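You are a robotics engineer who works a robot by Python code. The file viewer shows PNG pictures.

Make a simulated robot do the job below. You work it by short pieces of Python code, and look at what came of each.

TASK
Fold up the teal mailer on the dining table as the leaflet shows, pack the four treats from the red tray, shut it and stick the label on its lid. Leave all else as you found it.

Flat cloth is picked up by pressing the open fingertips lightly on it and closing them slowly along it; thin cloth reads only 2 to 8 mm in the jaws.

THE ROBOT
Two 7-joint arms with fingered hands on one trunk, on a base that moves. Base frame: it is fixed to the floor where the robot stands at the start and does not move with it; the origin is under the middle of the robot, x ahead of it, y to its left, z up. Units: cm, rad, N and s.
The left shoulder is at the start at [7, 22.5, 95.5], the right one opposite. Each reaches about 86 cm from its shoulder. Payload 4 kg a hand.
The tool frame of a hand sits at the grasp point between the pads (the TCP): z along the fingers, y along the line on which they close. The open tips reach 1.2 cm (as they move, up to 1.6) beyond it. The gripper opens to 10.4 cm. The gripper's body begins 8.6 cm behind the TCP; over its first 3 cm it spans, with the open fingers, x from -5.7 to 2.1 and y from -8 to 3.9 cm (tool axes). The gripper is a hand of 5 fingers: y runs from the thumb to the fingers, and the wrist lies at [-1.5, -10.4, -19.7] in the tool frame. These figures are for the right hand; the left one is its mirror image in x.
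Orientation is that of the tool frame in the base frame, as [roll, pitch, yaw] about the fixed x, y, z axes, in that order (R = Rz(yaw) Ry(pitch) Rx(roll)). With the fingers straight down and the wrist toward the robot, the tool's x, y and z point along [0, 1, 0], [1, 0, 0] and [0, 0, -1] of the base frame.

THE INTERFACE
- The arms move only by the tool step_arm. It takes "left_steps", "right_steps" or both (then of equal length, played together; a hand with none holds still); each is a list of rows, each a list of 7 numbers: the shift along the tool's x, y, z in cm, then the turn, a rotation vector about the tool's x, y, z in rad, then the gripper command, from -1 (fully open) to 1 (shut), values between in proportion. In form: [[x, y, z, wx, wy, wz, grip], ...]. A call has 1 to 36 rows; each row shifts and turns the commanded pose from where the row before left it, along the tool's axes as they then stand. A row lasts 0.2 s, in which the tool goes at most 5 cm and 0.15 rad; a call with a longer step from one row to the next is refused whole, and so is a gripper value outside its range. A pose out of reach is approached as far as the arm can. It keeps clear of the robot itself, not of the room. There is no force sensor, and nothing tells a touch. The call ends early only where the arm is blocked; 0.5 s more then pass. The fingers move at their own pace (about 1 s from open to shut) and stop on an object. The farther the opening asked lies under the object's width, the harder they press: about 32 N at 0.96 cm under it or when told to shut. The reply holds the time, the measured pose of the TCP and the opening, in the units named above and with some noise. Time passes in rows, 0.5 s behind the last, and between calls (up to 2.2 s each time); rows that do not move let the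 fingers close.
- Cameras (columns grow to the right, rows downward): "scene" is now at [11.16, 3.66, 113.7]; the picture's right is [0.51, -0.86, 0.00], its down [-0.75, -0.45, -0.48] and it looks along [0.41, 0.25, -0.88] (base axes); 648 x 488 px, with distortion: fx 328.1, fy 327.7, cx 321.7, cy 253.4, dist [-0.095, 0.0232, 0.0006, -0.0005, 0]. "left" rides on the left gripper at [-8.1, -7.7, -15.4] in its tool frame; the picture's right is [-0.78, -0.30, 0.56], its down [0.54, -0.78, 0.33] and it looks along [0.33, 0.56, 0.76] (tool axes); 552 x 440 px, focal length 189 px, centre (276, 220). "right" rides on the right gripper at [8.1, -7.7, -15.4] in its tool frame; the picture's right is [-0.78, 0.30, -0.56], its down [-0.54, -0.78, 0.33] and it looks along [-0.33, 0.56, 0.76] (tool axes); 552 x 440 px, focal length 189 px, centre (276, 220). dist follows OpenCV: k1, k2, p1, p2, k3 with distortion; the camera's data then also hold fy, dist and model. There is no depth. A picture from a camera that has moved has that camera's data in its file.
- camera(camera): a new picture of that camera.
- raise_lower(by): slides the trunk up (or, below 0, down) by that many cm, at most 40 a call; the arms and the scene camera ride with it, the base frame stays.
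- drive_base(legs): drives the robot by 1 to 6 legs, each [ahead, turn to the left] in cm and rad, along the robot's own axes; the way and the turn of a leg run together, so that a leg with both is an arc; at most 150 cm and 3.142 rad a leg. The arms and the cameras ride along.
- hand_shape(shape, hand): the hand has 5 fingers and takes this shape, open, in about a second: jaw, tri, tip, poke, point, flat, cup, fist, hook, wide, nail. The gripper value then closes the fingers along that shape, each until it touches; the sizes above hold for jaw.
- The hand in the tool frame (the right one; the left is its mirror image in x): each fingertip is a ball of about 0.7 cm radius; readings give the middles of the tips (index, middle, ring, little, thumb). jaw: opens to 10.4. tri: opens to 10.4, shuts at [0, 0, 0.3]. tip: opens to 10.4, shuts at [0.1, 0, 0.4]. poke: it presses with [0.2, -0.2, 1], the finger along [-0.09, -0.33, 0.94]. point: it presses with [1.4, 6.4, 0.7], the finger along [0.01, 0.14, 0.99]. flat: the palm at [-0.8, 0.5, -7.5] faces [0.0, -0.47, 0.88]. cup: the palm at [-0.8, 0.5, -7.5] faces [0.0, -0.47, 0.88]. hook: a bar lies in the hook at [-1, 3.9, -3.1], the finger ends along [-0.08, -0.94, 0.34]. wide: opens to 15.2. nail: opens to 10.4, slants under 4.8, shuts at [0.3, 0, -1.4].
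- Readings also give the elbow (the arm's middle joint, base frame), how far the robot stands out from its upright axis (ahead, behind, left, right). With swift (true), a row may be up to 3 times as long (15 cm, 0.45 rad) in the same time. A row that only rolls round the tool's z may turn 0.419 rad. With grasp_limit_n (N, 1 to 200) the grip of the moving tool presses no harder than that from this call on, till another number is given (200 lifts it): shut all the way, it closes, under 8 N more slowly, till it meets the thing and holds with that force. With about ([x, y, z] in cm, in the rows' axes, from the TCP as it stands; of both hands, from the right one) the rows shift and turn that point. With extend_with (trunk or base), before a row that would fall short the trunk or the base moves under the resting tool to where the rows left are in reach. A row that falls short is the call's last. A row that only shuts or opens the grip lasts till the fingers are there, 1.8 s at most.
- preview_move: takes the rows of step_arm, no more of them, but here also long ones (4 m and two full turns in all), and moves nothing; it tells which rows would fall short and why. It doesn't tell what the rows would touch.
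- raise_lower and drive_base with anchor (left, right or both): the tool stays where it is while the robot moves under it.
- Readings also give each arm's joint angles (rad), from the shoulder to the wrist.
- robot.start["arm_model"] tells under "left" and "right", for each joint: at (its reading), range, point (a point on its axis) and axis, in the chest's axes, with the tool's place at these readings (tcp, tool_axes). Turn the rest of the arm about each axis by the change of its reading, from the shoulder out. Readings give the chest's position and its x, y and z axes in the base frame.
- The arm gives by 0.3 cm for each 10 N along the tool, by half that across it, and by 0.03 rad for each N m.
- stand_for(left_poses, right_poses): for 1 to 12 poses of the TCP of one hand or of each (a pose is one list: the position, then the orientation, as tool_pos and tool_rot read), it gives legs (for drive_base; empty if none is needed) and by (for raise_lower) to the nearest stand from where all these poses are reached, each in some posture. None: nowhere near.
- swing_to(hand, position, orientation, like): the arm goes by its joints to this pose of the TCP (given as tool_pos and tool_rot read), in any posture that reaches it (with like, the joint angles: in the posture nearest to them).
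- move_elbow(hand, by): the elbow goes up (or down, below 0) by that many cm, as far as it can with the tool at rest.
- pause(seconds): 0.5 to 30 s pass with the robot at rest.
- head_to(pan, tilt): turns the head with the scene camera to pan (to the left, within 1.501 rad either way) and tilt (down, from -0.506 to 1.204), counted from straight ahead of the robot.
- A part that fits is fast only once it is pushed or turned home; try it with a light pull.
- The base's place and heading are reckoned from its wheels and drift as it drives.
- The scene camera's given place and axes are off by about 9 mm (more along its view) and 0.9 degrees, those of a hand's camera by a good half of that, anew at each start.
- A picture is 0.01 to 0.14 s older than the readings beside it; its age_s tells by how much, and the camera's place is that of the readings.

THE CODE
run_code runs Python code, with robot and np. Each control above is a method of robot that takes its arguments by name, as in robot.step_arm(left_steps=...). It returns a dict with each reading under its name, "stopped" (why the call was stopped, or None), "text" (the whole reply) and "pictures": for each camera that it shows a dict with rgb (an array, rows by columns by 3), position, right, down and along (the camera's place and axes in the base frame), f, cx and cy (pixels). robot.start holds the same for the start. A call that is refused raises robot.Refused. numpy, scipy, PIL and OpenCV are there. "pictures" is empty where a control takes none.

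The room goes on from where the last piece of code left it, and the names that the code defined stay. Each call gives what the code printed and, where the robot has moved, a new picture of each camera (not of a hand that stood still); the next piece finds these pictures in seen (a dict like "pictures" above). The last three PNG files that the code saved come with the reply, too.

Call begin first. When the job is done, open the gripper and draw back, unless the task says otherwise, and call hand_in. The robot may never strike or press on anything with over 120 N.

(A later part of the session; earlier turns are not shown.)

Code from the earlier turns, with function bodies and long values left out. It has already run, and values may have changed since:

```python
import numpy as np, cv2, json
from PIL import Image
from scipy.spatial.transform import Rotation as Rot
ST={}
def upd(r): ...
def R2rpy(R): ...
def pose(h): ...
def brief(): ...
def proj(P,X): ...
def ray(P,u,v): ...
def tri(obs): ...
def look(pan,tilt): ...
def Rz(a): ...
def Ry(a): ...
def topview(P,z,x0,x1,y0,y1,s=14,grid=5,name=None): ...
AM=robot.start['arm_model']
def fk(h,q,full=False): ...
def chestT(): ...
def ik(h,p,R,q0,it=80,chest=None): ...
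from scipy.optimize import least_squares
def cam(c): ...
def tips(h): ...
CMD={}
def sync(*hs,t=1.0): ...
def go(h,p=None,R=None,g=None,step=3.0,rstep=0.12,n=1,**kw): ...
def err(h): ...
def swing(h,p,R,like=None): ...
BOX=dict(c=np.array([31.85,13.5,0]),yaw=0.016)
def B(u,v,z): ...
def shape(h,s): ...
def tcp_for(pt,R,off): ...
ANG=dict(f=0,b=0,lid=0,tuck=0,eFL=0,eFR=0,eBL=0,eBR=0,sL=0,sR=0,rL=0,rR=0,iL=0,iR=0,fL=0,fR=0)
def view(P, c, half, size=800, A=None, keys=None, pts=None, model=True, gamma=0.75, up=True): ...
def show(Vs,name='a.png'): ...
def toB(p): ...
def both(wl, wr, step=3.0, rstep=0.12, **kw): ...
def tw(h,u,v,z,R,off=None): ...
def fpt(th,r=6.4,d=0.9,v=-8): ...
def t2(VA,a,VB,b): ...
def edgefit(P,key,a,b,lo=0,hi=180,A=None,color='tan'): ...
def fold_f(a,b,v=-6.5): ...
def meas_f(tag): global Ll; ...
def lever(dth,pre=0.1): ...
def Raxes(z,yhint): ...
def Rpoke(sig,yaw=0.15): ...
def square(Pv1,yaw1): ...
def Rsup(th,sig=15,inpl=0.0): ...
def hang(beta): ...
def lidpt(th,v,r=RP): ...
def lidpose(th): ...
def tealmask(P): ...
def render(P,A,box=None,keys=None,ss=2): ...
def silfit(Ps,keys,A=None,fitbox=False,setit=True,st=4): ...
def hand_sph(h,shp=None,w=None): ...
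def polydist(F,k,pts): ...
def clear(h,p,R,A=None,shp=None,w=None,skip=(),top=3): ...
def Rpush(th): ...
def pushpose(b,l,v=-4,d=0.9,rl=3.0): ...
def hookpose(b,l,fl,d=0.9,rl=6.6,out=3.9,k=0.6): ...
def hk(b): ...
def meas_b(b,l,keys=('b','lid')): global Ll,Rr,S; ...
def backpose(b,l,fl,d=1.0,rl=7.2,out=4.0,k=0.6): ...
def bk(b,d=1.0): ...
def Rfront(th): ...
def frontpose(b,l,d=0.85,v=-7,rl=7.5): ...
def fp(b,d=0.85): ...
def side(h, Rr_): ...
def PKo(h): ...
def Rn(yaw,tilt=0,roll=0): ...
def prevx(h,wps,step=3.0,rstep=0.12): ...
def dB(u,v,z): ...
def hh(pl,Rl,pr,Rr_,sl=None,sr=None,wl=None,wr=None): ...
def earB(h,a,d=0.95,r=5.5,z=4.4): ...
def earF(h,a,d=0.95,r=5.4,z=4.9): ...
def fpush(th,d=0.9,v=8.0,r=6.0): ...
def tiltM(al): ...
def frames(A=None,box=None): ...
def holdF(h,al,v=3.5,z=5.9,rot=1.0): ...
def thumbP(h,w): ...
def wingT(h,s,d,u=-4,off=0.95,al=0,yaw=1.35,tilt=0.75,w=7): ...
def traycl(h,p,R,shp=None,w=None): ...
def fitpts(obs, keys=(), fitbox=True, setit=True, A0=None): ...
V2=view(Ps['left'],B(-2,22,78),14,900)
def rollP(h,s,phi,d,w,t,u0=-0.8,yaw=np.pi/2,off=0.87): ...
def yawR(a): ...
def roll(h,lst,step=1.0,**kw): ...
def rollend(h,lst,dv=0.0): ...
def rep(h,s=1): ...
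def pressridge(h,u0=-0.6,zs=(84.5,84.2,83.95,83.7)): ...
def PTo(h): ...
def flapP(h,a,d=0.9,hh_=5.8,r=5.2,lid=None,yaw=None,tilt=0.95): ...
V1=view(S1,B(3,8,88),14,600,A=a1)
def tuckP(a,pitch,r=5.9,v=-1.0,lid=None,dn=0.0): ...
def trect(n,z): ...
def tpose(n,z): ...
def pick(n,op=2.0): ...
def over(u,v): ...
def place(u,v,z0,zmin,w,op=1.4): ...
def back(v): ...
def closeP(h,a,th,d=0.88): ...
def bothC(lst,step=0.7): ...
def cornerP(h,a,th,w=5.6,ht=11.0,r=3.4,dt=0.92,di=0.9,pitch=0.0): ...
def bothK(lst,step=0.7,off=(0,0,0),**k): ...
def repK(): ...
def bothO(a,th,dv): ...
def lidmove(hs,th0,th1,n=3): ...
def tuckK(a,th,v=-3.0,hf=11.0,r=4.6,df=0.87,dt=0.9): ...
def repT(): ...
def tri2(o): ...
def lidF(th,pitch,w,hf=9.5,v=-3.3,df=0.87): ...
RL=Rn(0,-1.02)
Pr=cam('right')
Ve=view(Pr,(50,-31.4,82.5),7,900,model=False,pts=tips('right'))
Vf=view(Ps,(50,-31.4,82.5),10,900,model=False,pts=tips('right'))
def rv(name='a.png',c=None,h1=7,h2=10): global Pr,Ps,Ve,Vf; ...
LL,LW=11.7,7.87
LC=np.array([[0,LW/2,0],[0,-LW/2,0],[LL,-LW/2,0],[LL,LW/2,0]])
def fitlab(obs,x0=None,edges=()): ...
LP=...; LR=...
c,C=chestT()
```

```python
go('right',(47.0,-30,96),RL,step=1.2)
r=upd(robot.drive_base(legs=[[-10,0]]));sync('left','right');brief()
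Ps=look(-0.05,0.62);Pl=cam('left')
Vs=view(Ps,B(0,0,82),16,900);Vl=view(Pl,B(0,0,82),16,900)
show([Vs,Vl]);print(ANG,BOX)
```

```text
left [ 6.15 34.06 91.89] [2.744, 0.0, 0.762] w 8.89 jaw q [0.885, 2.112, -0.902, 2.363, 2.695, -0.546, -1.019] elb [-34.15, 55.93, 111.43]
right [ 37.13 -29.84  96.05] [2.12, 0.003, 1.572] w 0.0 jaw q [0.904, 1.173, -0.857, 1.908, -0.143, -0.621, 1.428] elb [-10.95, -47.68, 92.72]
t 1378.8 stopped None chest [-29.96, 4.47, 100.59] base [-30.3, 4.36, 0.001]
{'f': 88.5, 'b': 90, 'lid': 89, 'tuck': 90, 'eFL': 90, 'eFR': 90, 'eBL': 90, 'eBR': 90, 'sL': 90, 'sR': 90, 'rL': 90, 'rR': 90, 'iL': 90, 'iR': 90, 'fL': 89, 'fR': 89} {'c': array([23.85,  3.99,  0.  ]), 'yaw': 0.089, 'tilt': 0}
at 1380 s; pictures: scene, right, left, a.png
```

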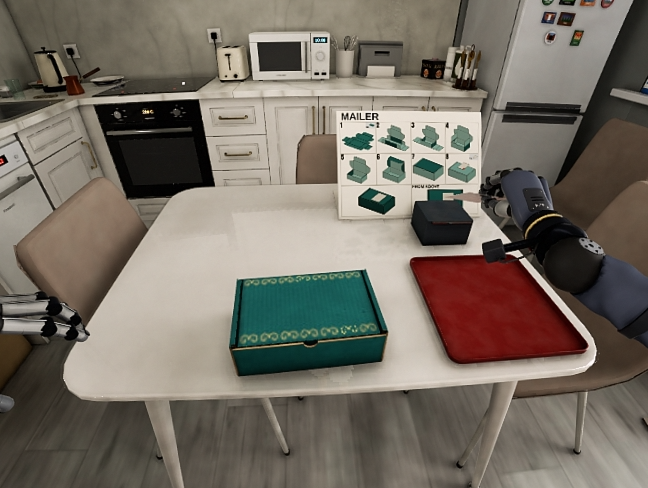

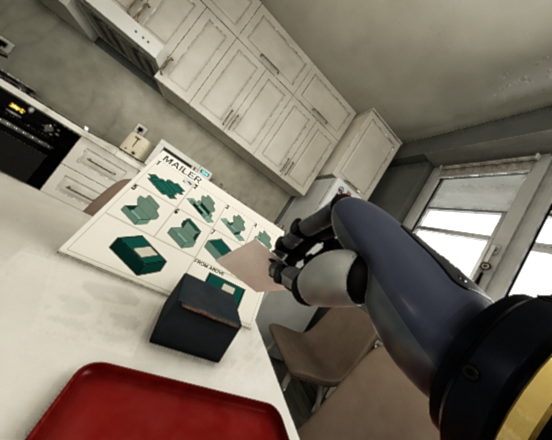

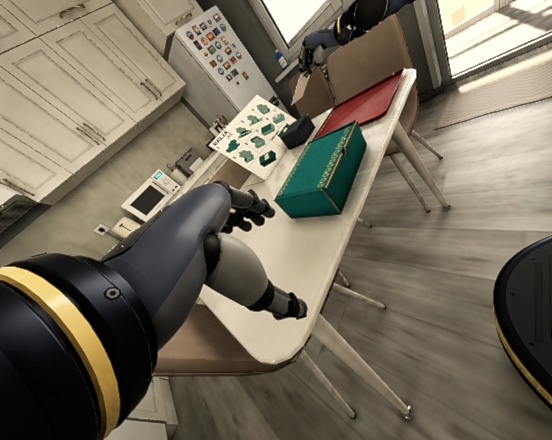

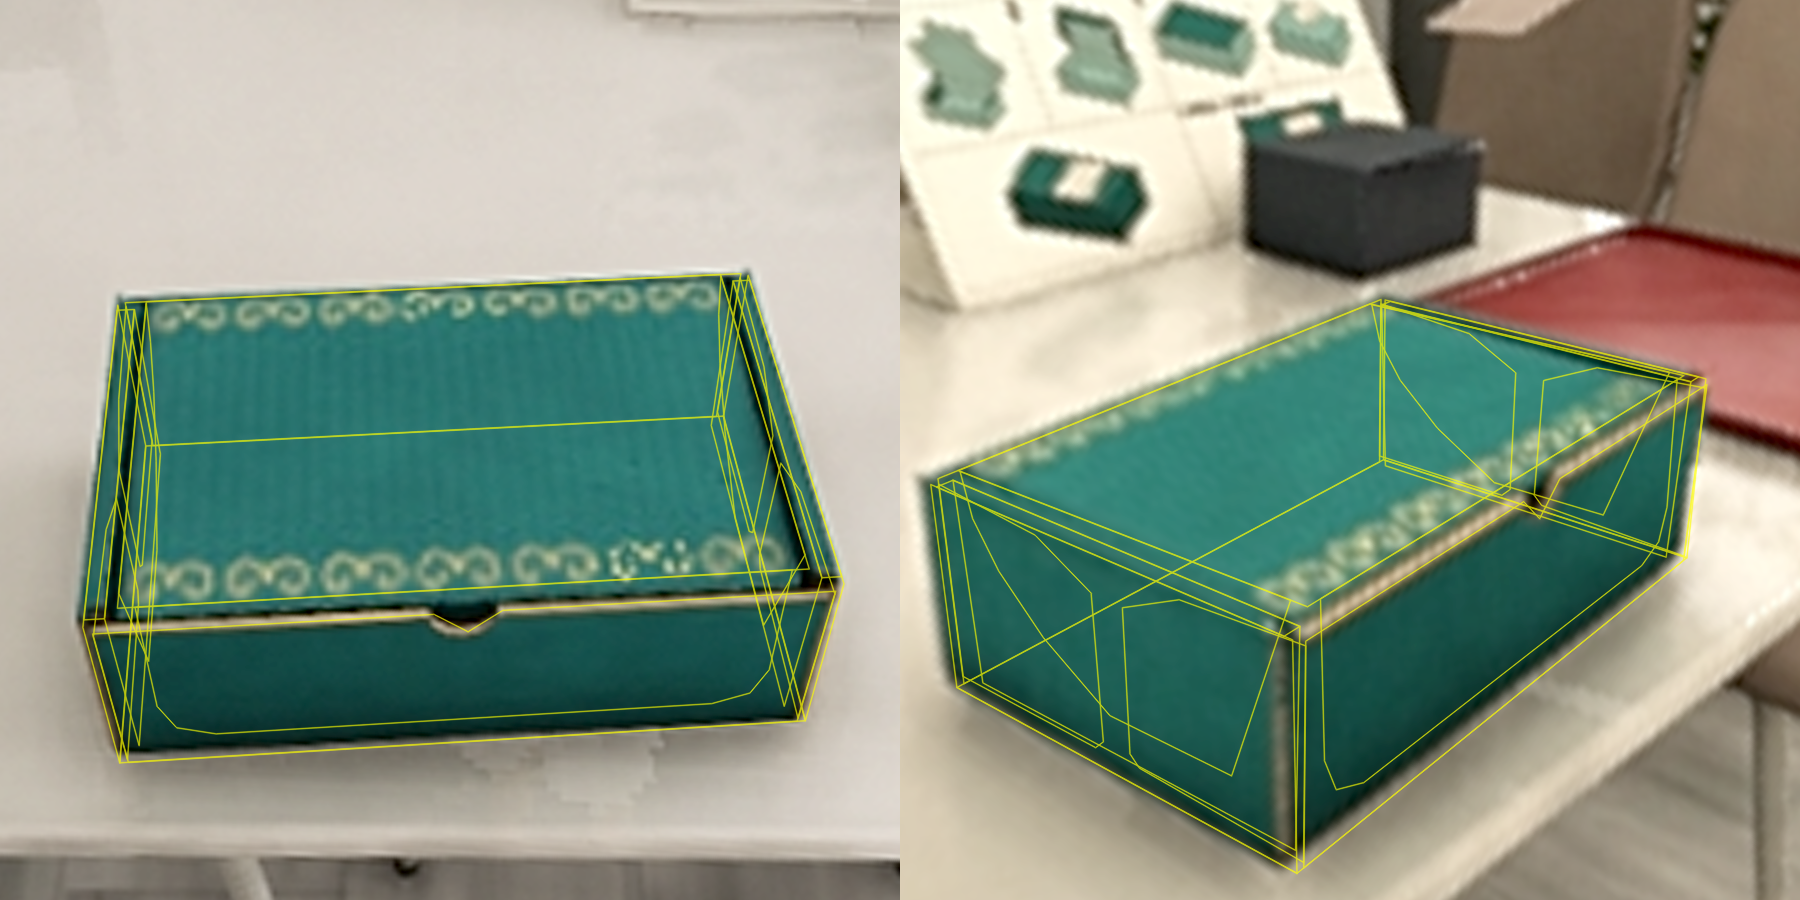

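```python
BOX['c']=np.array([24.2,4.1,0]);BOX['yaw']=0.087
ZL=83.1
def hand_for(far_u,v,zfar,slope):
    # label pose with far-edge middle at (far_u,v,zfar), slope down toward far end
    Rl=Rz(BOX['yaw'])@Ry(slope);o=B(far_u,v,zfar)-Rl@np.array([LL,0,0])
    R=Rl@LR.T;return o-R@LP,R
UF=0.2+LL/2;VT=-2.15
qr=ST['right_joint angles']
for zf,sl in ((90,0.45),(84.5,0.35),(ZL,0.30),(ZL,0.22)):
    p,R=hand_for(UF,VT,zf,sl);qr,e=ik('right',p,R,qr)
    print(zf,sl,np.round(toB(p),2),np.round(R2rpy(R),2),np.round(qr,2),round(e,4),clear('right',p,R,w=0))
    c,C=chestT();pp,RR,pts,axs=fk('right',qr,True);print('   elbow/wrist',np.round((C@pts.T).T+c,1)[[3,5]].tolist())
for yaw,t in ((-1.0,-0.3),(-1.3,-0.3),(-1.57,-0.3),(-1.3,-0.5)):
    Rl_=Rn(yaw,t);pl=tcp_for(B(4.8,VT,ZL+0.7),Rl_,(-0.2,0,0.25));ql,e=ik('left',pl,Rl_,ST['left_joint angles'])
    print(yaw,t,np.round(ql,2),round(e,4),hh(pl,Rl_,p,R,'poke','jaw',wr=0),np.round(toB(pl+Rl_@np.array([-8.1,-7.7,-15.4])),1),clear('left',pl,Rl_,shp='poke',skip=(0,1)))
```

```text
90 0.45 [-3.93 -2.07 94.52] [2.04 0.13 1.76] [ 0.88  0.51 -1.19  2.41 -0.55 -1.41  1.03] 0.0 [(9.4, 'lid', 17), (9.5, 'tuck', 17), (9.8, 'f', 18)]
   elbow/wrist [[0.4, -32.7, 82.4], [-1.2, -4.0, 94.2]]
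84.5 0.35 [-4.33 -2.07 88.  ] [1.94 0.14 1.75] [ 0.71  0.57 -1.32  2.3  -0.93 -1.27  1.24] 0.0 [(2.7, 'lid', 17), (2.7, 'tuck', 17), (3.1, 'f', 18)]
   elbow/wrist [[-3.8, -34.4, 79.1], [-1.4, -4.1, 85.5]]
83.1 0.3 [-4.49 -2.07 86.08] [1.89 0.15 1.74] [ 0.67  0.58 -1.36  2.24 -1.07 -1.24  1.33] 0.0001 [(0.6, 'lid', 17), (0.7, 'tuck', 17), (1.3, 'f', 17)]
   elbow/wrist [[-5.0, -34.7, 78.4], [-1.4, -4.1, 82.5]]
83.1 0.22 [-4.7  -2.07 85.22] [1.8  0.15 1.73] [ 0.64  0.59 -1.39  2.18 -1.23 -1.23  1.43] 0.0001 [(-0.4, 'lid', 17), (-0.3, 'tuck', 17), (0.2, 'table', 29)]
   elbow/wrist [[-5.7, -34.7, 77.9], [-1.3, -4.0, 79.9]]
-1.0 -0.3 [-1.12  2.54  0.96  1.82  1.53 -0.16  0.35] 0.2133 (5.6, 6, 0) [-7.8  4.8 96.5] [(2.4, 'lid', 5), (3.8, 'b', 11), (8.4, 'fL', 6)]
-1.3 -0.3 [-1.12  2.54  0.94  1.73  2.83 -0.27 -1.12] 0.2679 (6.6, 5, 0) [-5.2  8.2 96.5] [(2.5, 'lid', 5), (3.7, 'b', 11), (7.8, 'fL', 6)]
-1.57 -0.3 [-1.12  2.54  0.97  1.68  2.83 -0.45 -1.27] 0.3631 (7.2, 2, 4) [-2.  10.5 96.5] [(2.5, 'lid', 5), (3.7, 'b', 11), (7.6, 'fL', 6)]
-1.3 -0.5 [-1.12  2.54  0.94  1.77  2.83 -0.17 -1.1 ] 0.2686 (6.7, 5, 0) [-5.6 10.4 93.8] [(1.7, 'lid', 5), (3.7, 'b', 11), (6.3, 'fL', 6)]
at 1380 s; pictures: none, as the robot has not moved
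```

```python
rng=np.random.default_rng(0);rg=np.array(AM['left']['range']);print(rg.tolist())
c,C=chestT()
for yaw,t in ((-0.7,-0.3),(-1.0,-0.3),(-1.3,-0.3)):
    Rl_=Rn(yaw,t);pl=tcp_for(B(4.8,VT,ZL+0.7),Rl_,(-0.2,0,0.25));S=[]
    for k in range(25):
        q0=rg[:,0]+(rg[:,1]-rg[:,0])*rng.random(7)
        ql,e=ik('left',pl,Rl_,q0)
        if e<1e-3:
            m=min((ql-rg[:,0]).min(),(rg[:,1]-ql).min());pp,RR,pts,axs=fk('left',ql,True)
            S.append((round(m,2),np.round(ql,2).tolist(),np.round((C@pts.T).T+c,1)[3].tolist()))
    print(yaw,t,len(S),np.linalg.norm(pl+Rl_@np.array([1.5,-10.4,-19.7])-(c+[7,22.5,-4])))
    for s in sorted(S,reverse=True)[:5]: print('  ',s)
```

```text
[[-1.15192, 2.96706], [-0.40143, 2.56563], [-2.56563, 2.56563], [0.03491, 2.51327], [-2.86234, 2.86234], [-2.00713, 2.00713], [-3.00197, 3.00197]]
-0.7 -0.3 11 43.26891529692153
   (np.float64(0.72), [1.19, 0.48, -1.11, 1.79, 0.84, -1.06, 0.53], [5.4, 40.6, 90.2])
   (np.float64(0.65), [0.88, 0.25, -0.68, 1.79, 0.66, -1.33, 0.23], [3.0, 33.8, 81.3])
   (np.float64(0.52), [1.93, 0.48, -2.05, 1.79, -2.23, 0.51, -1.98], [5.7, 40.4, 110.2])
   (np.float64(0.43), [1.24, 0.5, -1.17, 1.79, -2.29, 1.03, -2.57], [5.6, 41.1, 91.6])
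   (np.float64(0.4), [2.02, 0.43, -2.17, 1.79, -2.28, 0.43, -1.84], [5.3, 39.0, 112.8])
-1.0 -0.3 12 46.29184990980296
   (np.float64(0.24), [2.08, 0.38, -2.33, 1.66, -0.72, 0.1, 2.76], [4.9, 37.9, 114.7])
   (np.float64(0.19), [2.11, 0.36, -2.38, 1.66, -0.33, 0.08, 2.4], [4.8, 37.2, 115.5])
   (np.float64(0.18), [0.79, 0.04, -0.36, 1.66, -2.36, 1.49, 2.82], [1.9, 27.6, 78.8])
   (np.float64(0.12), [2.15, 0.32, -2.44, 1.66, -2.7, -0.09, -1.46], [4.5, 36.0, 116.7])
   (np.float64(0.12), [2.15, 0.32, -2.44, 1.66, -2.74, -0.08, -1.42], [4.5, 36.0, 116.6])
-1.3 -0.3 10 50.423990412025255
   (np.float64(0.77), [1.1, 0.37, -0.84, 1.47, 1.46, -1.16, -0.49], [5.6, 37.5, 87.6])
   (np.float64(0.69), [1.01, 0.29, -0.67, 1.47, 1.33, -1.29, -0.51], [5.1, 35.0, 85.0])
   (np.float64(0.59), [0.95, 0.19, -0.52, 1.47, 1.21, -1.41, -0.55], [4.5, 32.1, 82.9])
   (np.float64(0.53), [1.66, 0.52, -1.73, 1.47, -0.95, 0.62, 2.47], [6.6, 41.7, 103.0])
   (np.float64(0.49), [1.76, 0.5, -1.88, 1.47, 2.37, -0.55, -0.77], [6.5, 41.2, 105.5])
at 1380 s; pictures: none, as the robot has not moved
```

```python
shape('left','poke')
RP=Rn(-1.25,-0.3)
swing('left',B(4,8,95),RP,like=[1.7,0.6,-1.7,1.7,2.3,-0.6,-0.8]);brief()
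Pl=cam('left');Ps=cam('scene')
Vl=view(Pl,B(0,0,83),16,900,keys=['lid','f','b','sL','sR']);
T=topview(Pl,ZL,12,36,-12,20,s=28)
Image.fromarray(T).save('b.png');show([Vl])
```

```text
left [27.58 12.33 94.99] [2.843, 0.0, 0.322] w 0.02 poke q [1.841, 0.777, -1.648, 1.578, 2.246, -0.846, -0.606] elb [1.21, 48.73, 107.18]
right [ 37.13 -29.85  96.04] [2.12, 0.003, 1.574] w 0.0 jaw q [0.901, 1.171, -0.846, 1.909, -0.134, -0.621, 1.415] elb [-11.08, -47.72, 92.59]
t 1385.7 stopped None chest [-29.96, 4.49, 100.55] base [-30.3, 4.36, 0.001]
at 1386 s; pictures: scene, left, b.png, a.png
```

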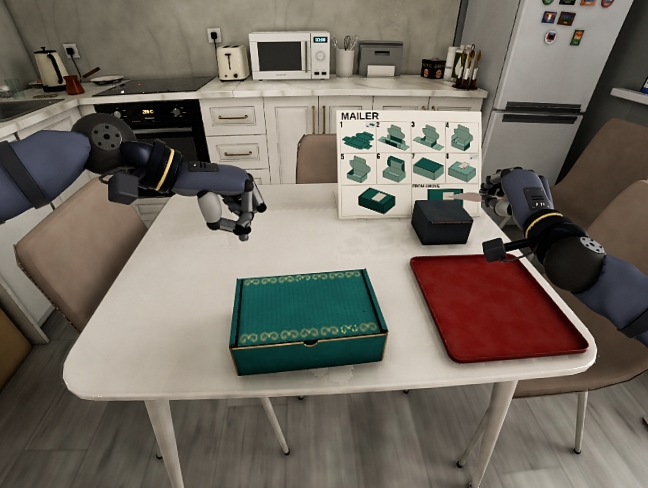

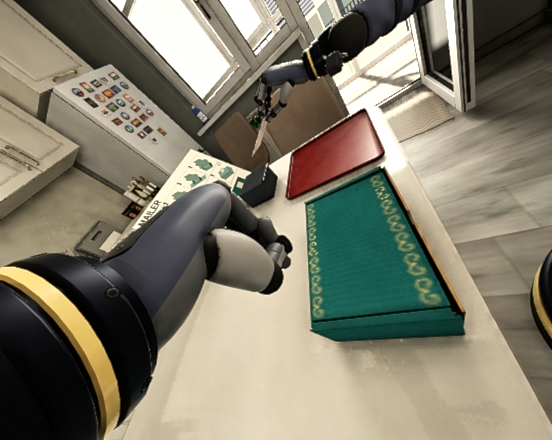

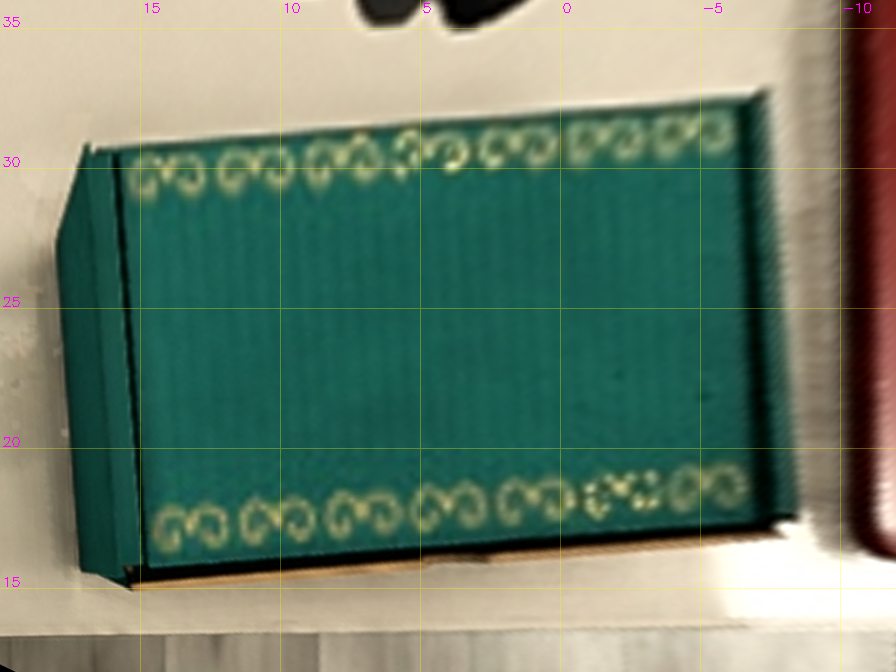

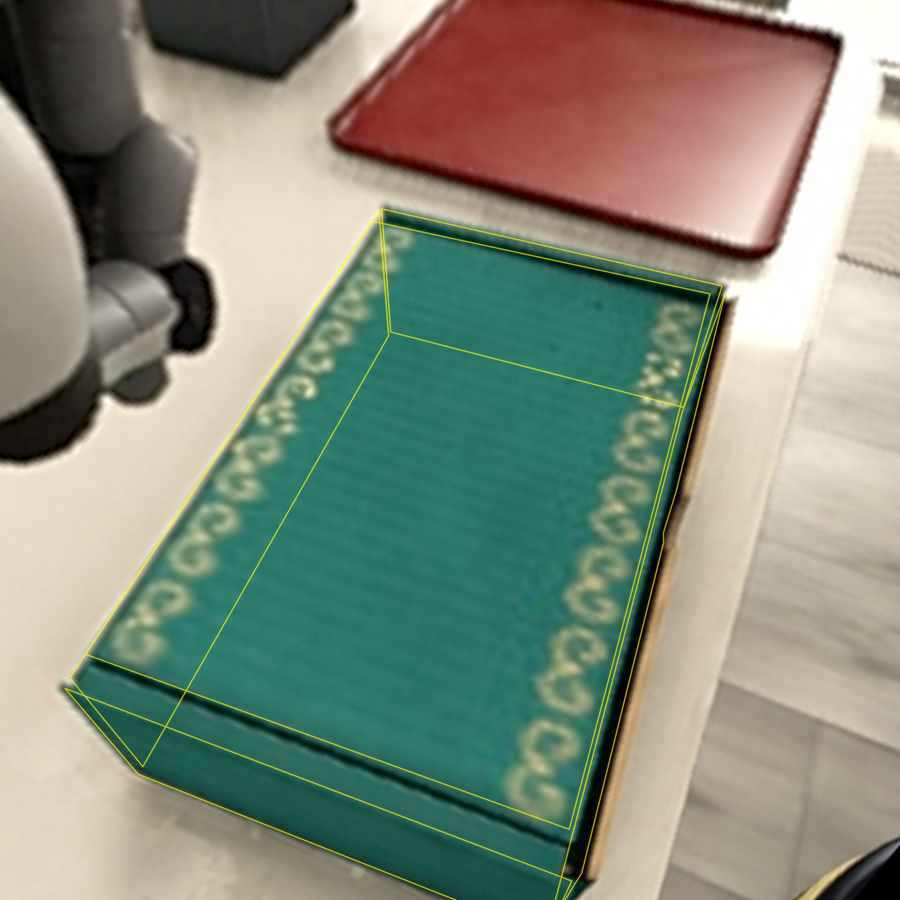

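```python
BOX['c']=np.array([23.95,4.2,0]);BOX['yaw']=0.082
p1,R1=hand_for(UF,VT,90.5,0.42);p2,R2=hand_for(UF,VT,85.8,0.36)
print(hh(*pose('left'),p1,R1,'poke','jaw',wr=0),hh(*pose('left'),p2,R2,'poke','jaw',wr=0))
go('right',(27,-14,96),Rn(0.08,-1.05),step=2.0,rstep=0.06)
go('right',p1,R1,step=2.0,rstep=0.06)
go('right',p2,R2,step=1.0,rstep=0.05)
brief()
def labpred():
    p,R=pose('right');return p+R@LP+LC@(R@LR).T
def lv(h1=9,h2=10,h3=8,c=None,pred=True):
    global Pl,Ps,Pr,V1,V2,V3
    Pl=cam('left');Ps=cam('scene');Pr=cam('right');c=B(0,VT,84.5) if c is None else c
    pts=np.vstack([labpred(),tips('right')]) if pred else None
    V1=view(Pl,c,h1,900,model=False,pts=pts);V2=view(Ps,c,h2,900,model=False,pts=pts);V3=view(Pr,c,h3,900,model=False,pts=pts)
    show([V1,V2],'a.png');show([V3],'b.png')
lv(c=B(0,VT,87))
```

```text
(10.2, 2, 0) (11.6, 0, 0)
left [27.58 12.35 94.98] [2.843, 0.0, 0.322] w 0.02 poke q [1.838, 0.778, -1.649, 1.58, 2.244, -0.843, -0.607] elb [1.34, 48.65, 106.87]
right [19.75  1.72 89.4 ] [1.952, 0.143, 1.749] w 0.0 jaw q [0.747, 0.567, -1.318, 2.34, -0.866, -1.306, 1.196] elb [-2.84, -34.3, 79.6]
t 1392.9 stopped None chest [-30.02, 4.46, 100.72] base [-30.3, 4.36, 0.001]
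at 1393 s; pictures: scene, right, a.png, b.png
```

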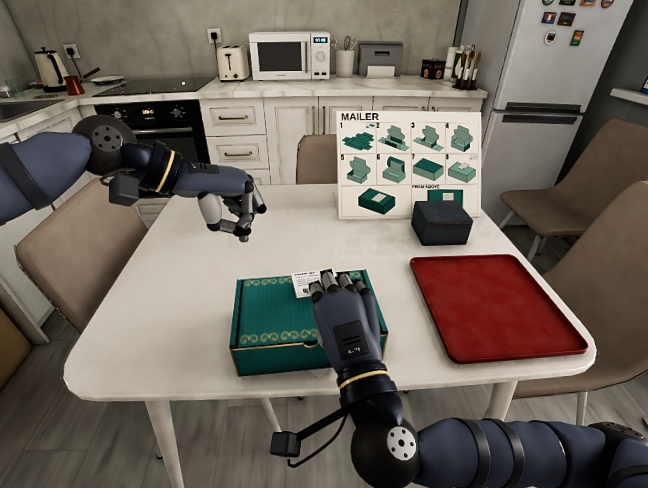

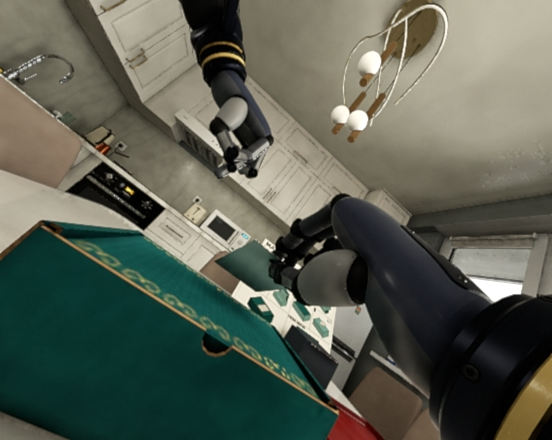

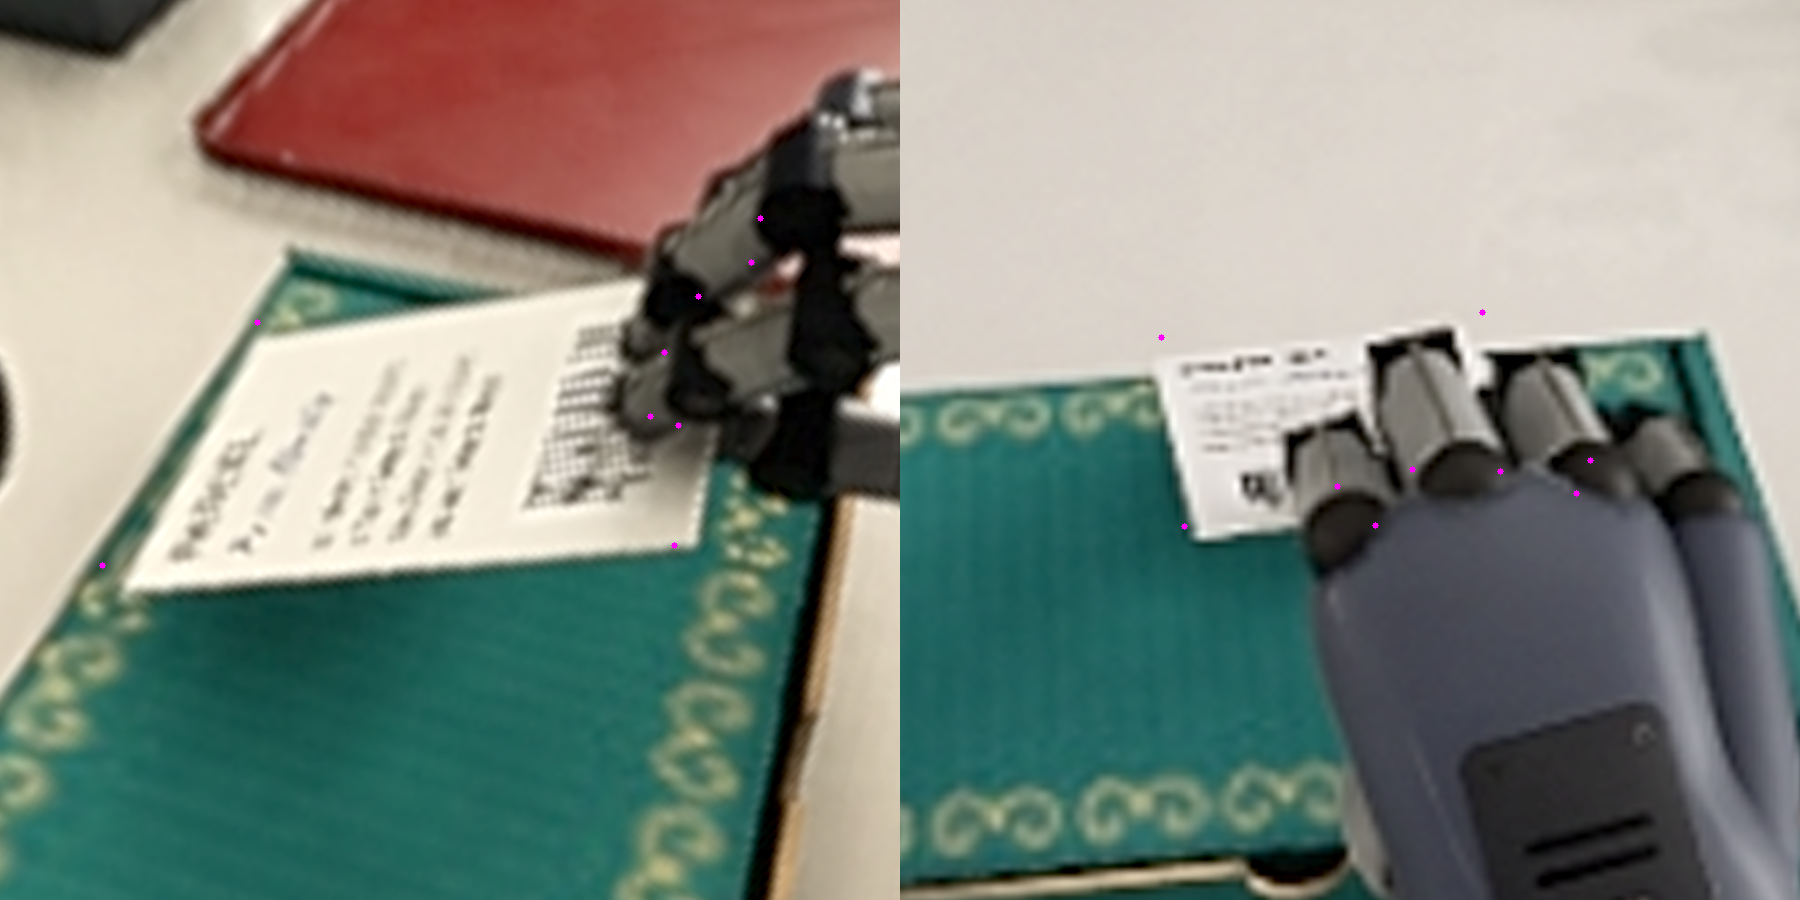

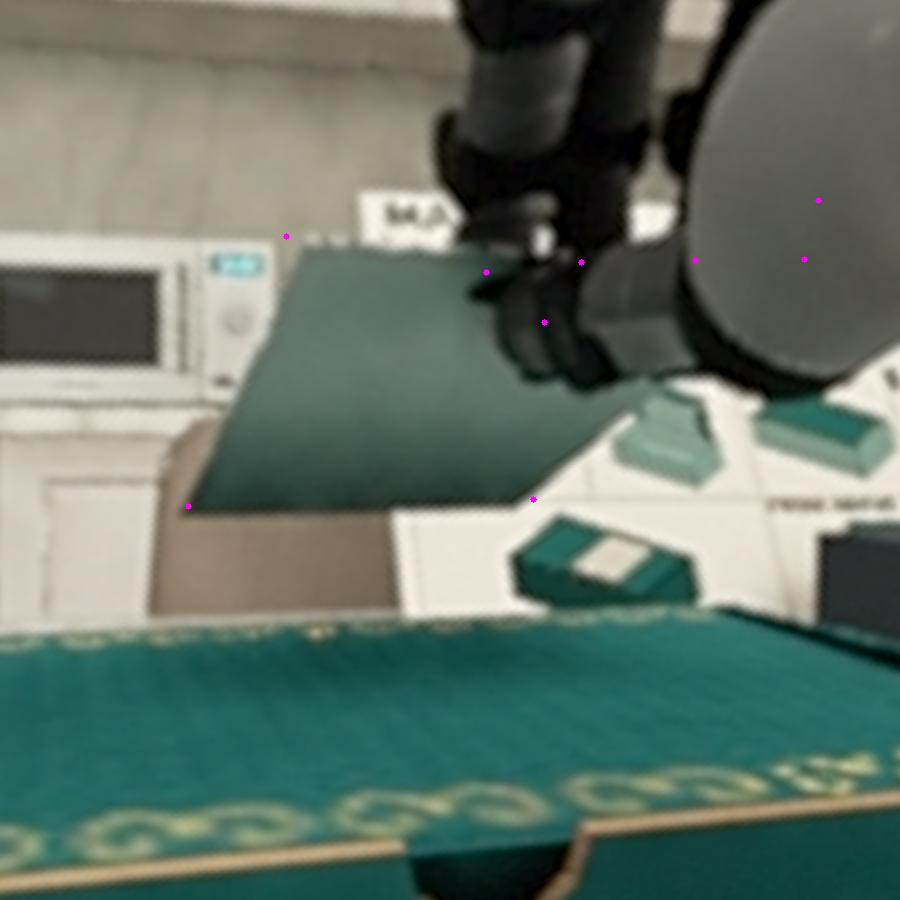

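```python
obs=[(V1,0,(697,545)),(V1,3,(122,593)),(V1,2,(258,340)),(V2,0,(295,540)),(V2,3,(253,358)),(V3,0,(305,248)),(V3,3,(182,515)),(V3,2,(517,503))]
for i in (0,2,3): 
    X,r=tri([(V,*uv) for V,k,uv in obs if k==i]);print(i,np.round(toB(X),2),r)
LP0,LR0=LP,LR
LP,LR=fitlab(obs,edges=[(V1,2,1,(640,281)),(V3,2,1,(640,410))])
print(np.round([toB(x) for x in labpred()],2))
T1=topview(Pl,ZL,12,36,-12,20,s=28);T2=topview(Ps,ZL,12,36,-12,20,s=28)
Image.fromarray(np.hstack([T1,T2])).save('a.png')
```

```text
0 [-5.32  1.52 89.78] [0.05 0.03 0.05]
2 [ 5.73 -5.6  85.67] [0.01 0.01]
3 [ 5.38  2.03 85.53] [0.1  0.02 0.08]
res [ 0.04  0.06 -0.07 -0.07 -0.03 -0.07 -0.    0.08 -0.06 -0.02  0.02 -0.07 -0.12  0.07  0.13  0.11  0.06 -0.01 -0.04]
corners [[18.43, 5.3, 89.79], [19.47, -2.5, 89.84], [30.27, -1.09, 85.55], [29.23, 6.71, 85.51]]
rpy [-0.01  0.38  0.13]
tips in label [[1.23, 0.89, 0.35], [1.18, -0.66, 0.54], [0.8, -2.4, 0.44], [-0.35, -3.99, 0.92], [1.07, 0.19, -0.53]]
[[-5.41  1.54 89.79]
 [-5.01 -6.32 89.84]
 [ 5.86 -5.79 85.55]
 [ 5.47  2.07 85.51]]
at 1393 s; pictures: a.png
```

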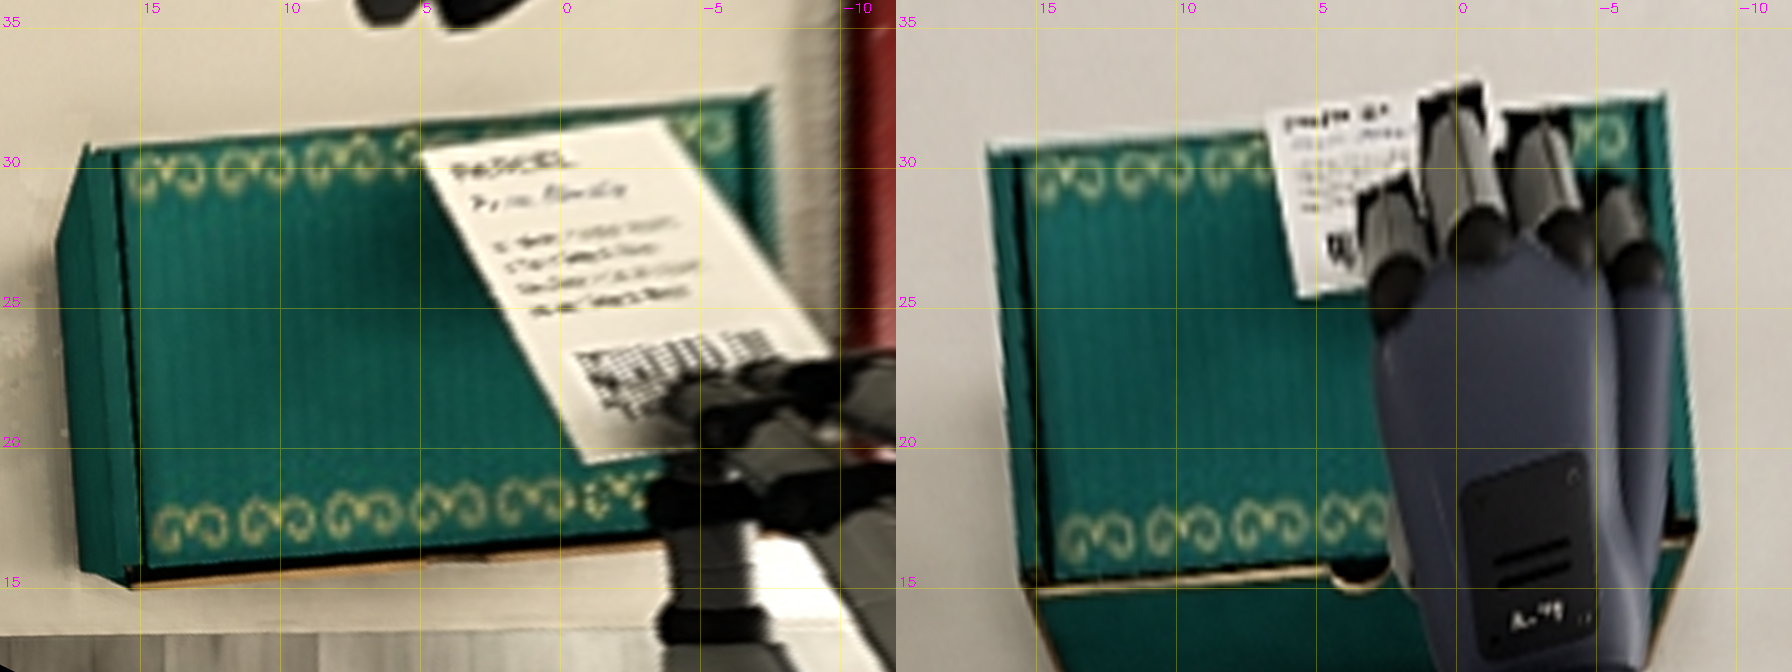

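```python
UF=5.95
p2,R2=hand_for(UF,VT,ZL+0.65,0.35)
print(clear('right',p2,R2,w=0))
go('right',p2+[0,0,1.3],R2,step=0.7,rstep=0.03)
go('right',p2,R2,step=0.5)
print(err('right'));print(np.round([toB(x) for x in labpred()],2))
lv(c=B(0,VT,85))
```

```text
Traceback (most recent call last):
  File "code215", line 4, in <module>
    print(clear('right',p2,R2,w=0))
          ~~~~~^^^^^^^^^^^^^^^^^^^
  File "code83", line 26, in clear
    c,r=hand_sph(h,shp,w);pts=np.array(p)+c@R.T;F=frames(A);out=[]
                                                  ~~~~~~^^^
  File "code119", line 9, in frames
    box=box or BOX;F=_frames0(A,box);al=(A or {}).get('tilt',box.get('tilt',0))
                     ~~~~~~~~^^^^^^^
  File "code29", line 10, in frames
    F={};F['base']=T([box['c'][0],box['c'][1],Z0],[0,0,1],np.degrees(box['yaw']))
                   ~^^^^^^^^^^^^^^^^^^^^^^^^^^^^^^^^^^^^^^^^^^^^^^^^^^^^^^^^^^^^^
TypeError: 'numpy.ndarray' object is not callable
at 1393 s; pictures: none, as the robot has not moved
```

```python
def T(p,ax=None,a=0):
    M=np.eye(4);M[:3,3]=p
    if ax is not None: M[:3,:3]=Rot.from_rotvec(np.array(ax,float)*np.radians(a)).as_matrix()
    return M
UF=5.95
p2,R2=hand_for(UF,VT,ZL+0.65,0.35)
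print(clear('right',p2,R2,w=0))
go('right',p2+[0,0,1.3],R2,step=0.7,rstep=0.03)
go('right',p2,R2,step=0.5)
print(err('right'));print(np.round([toB(x) for x in labpred()],2))
lv(c=B(0,VT,85))
```

```text
[(2.0, 'lid', 17), (2.1, 'tuck', 17), (2.5, 'f', 18)]
[-0.11  0.03  0.    0.09 -0.08  0.4 ]
[[-5.18  1.82 87.77]
 [-5.12 -6.05 87.76]
 [ 5.87 -5.97 83.76]
 [ 5.82  1.9  83.77]]
at 1395 s; pictures: scene, right, a.png, b.png
```

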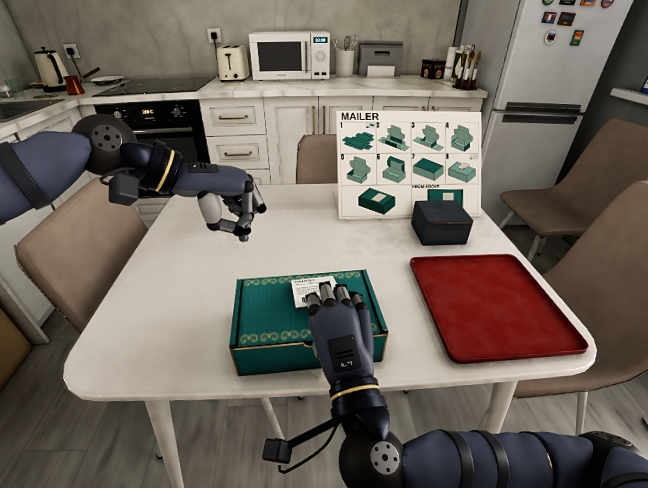

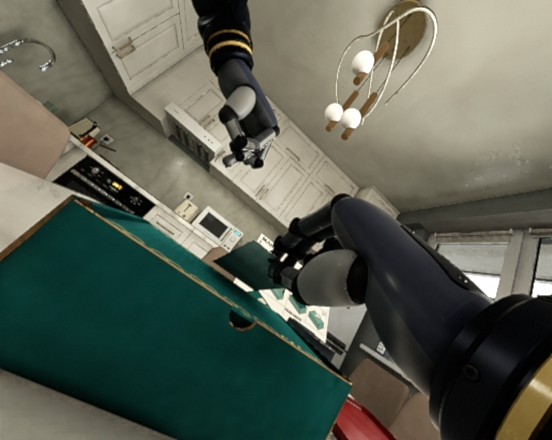

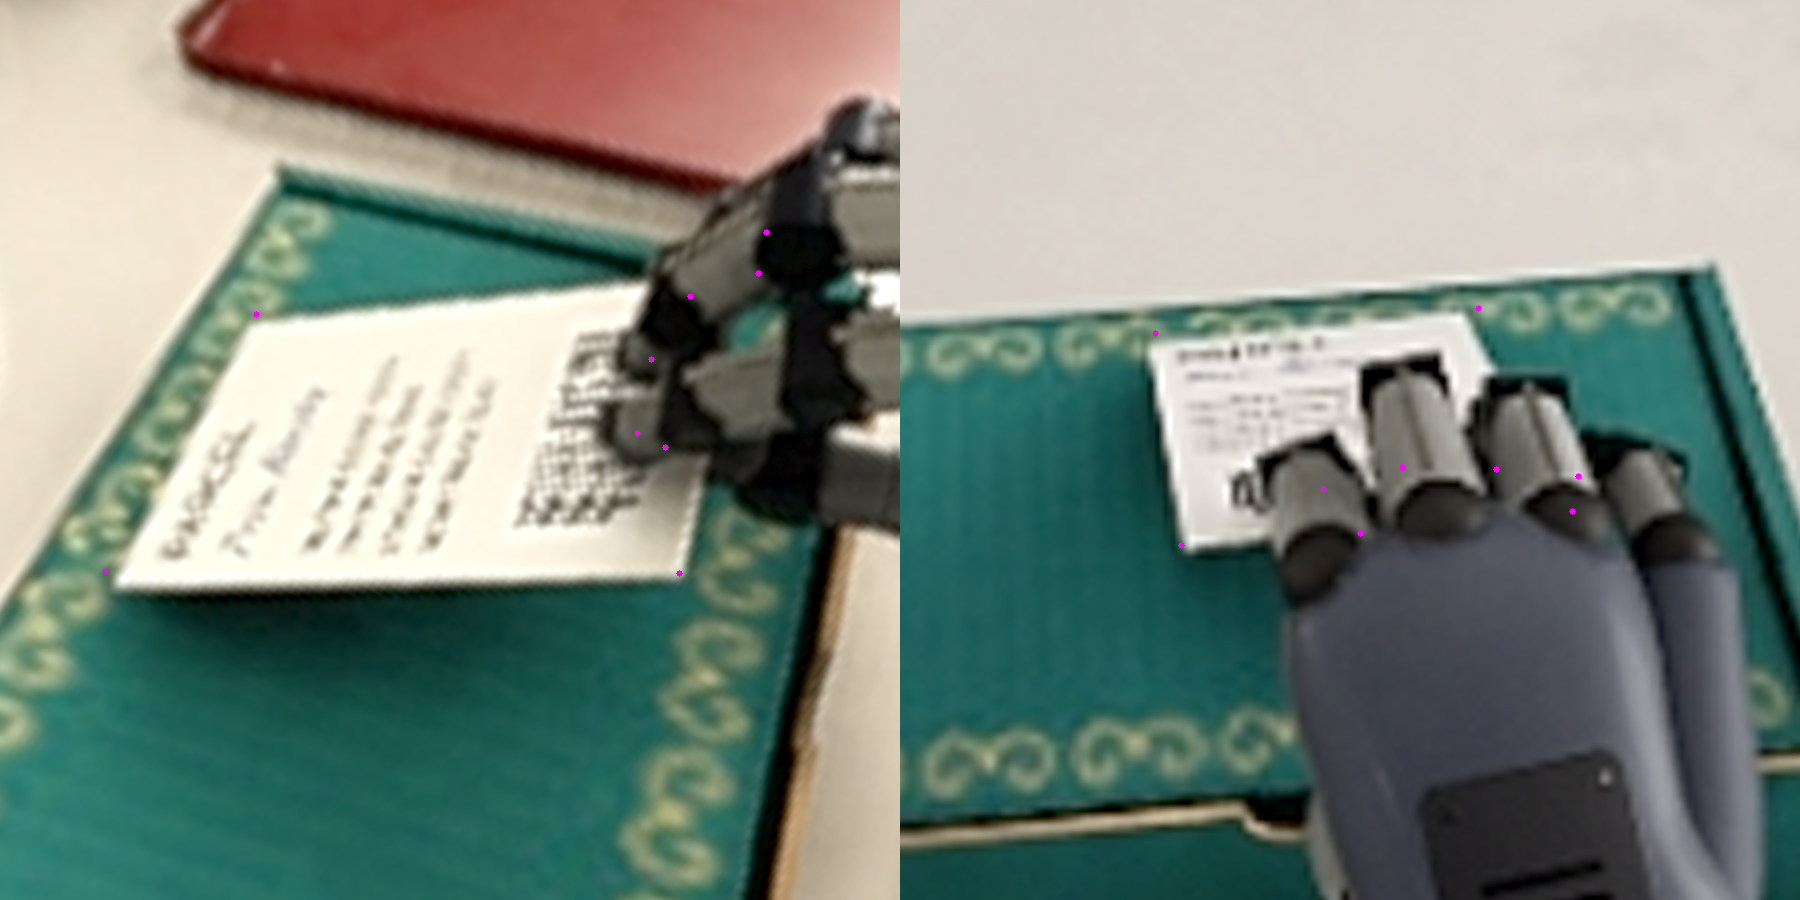

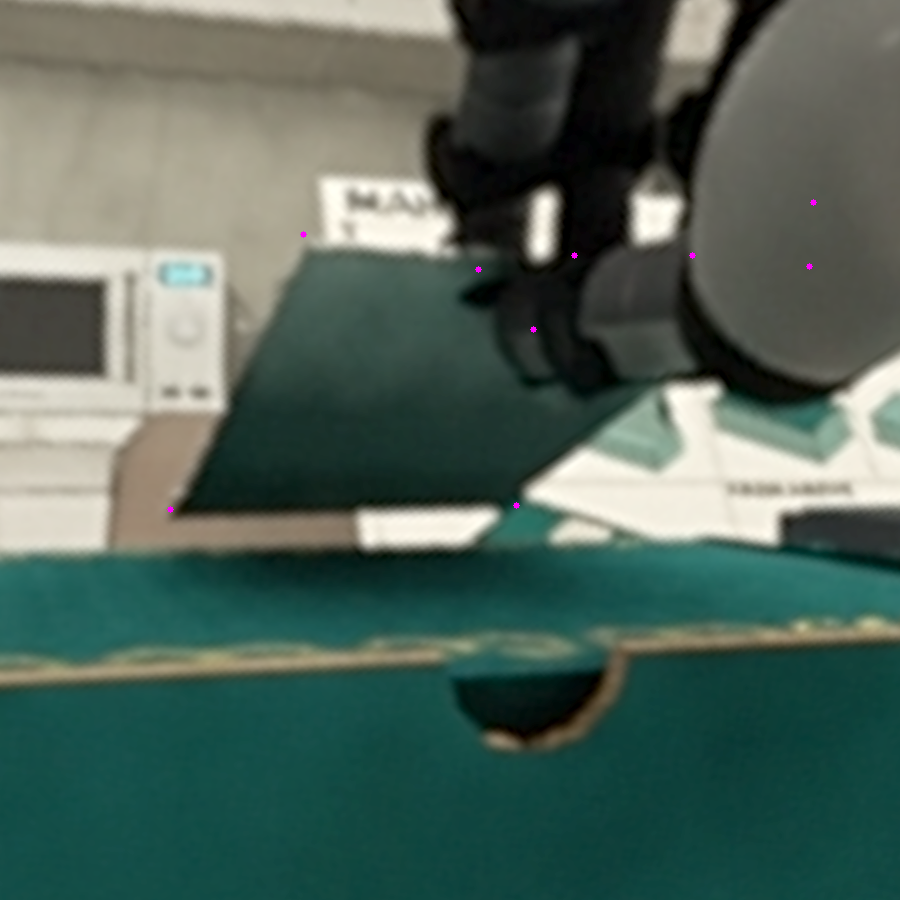

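```python
for o in ([(V1,115,585),(V2,247,345),(V3,172,516)],[(V1,252,324),(V2,565,314),(V3,505,507)],[(V1,684,577),(V2,285,553),(V3,305,248)],[(V1,280,190),(V2,777,274),(V3,700,540)]):
    X,r=tri(o);print(np.round(toB(X),2),r)
for uv in ((100,555),(400,548),(650,543)):
    d=ray(V3,*uv);o=toB(V3['position']);dd=d@Rz(BOX['yaw']);t=(7.7-o[0])/dd[0];print('back edge',np.round(o+t*dd,2))
```

```text
[ 5.55  2.04 83.65] [0.03 0.09 0.12]
[ 5.82 -5.66 83.72] [0.04 0.05 0.01]
[-5.25  1.77 87.6 ] [0.03 0.02 0.04]
[  7.58 -11.59  82.8 ] [0.04 0.23 0.25]
back edge [ 7.7   3.16 82.73]
back edge [ 7.7  -3.75 82.71]
back edge [  7.7  -10.47  82.68]
at 1395 s; pictures: none, as the robot has not moved
```

```python
p,R=CMD['right'][0].copy(),CMD['right'][1].copy()
fe=B(5.68,-1.81,83.68);Q=Rz(-0.027)
p3=fe+Q@(p-fe)+Rz(BOX['yaw'])@np.array([0.2,-0.33,0]);R3=Q@R
go('right',p3,R3,step=0.4,rstep=0.015,n=2)
fe=B(5.88,-2.14,83.68);Q=Rz(BOX['yaw'])@Ry(-0.03)@Rz(-BOX['yaw'])
p4=fe+Q@(p3-fe)+[0,0,-0.85];R4=Q@R3
print(clear('right',p4,R4,w=0))
go('right',p4,R4,step=0.25,rstep=0.015)
print(err('right'));print(np.round([toB(x) for x in labpred()],2))
lv(c=B(0,VT,84.5))
```

```text
[(0.8, 'lid', 17), (1.0, 'tuck', 17), (1.3, 'f', 18)]
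[-0.25 -0.08  0.11 -0.15  0.14  0.15]
[[-5.13  1.69 86.69]
 [-5.32 -6.18 86.71]
 [ 5.78 -6.46 83.  ]
 [ 5.97  1.41 82.98]]
at 1397 s; pictures: scene, right, a.png, b.png
```

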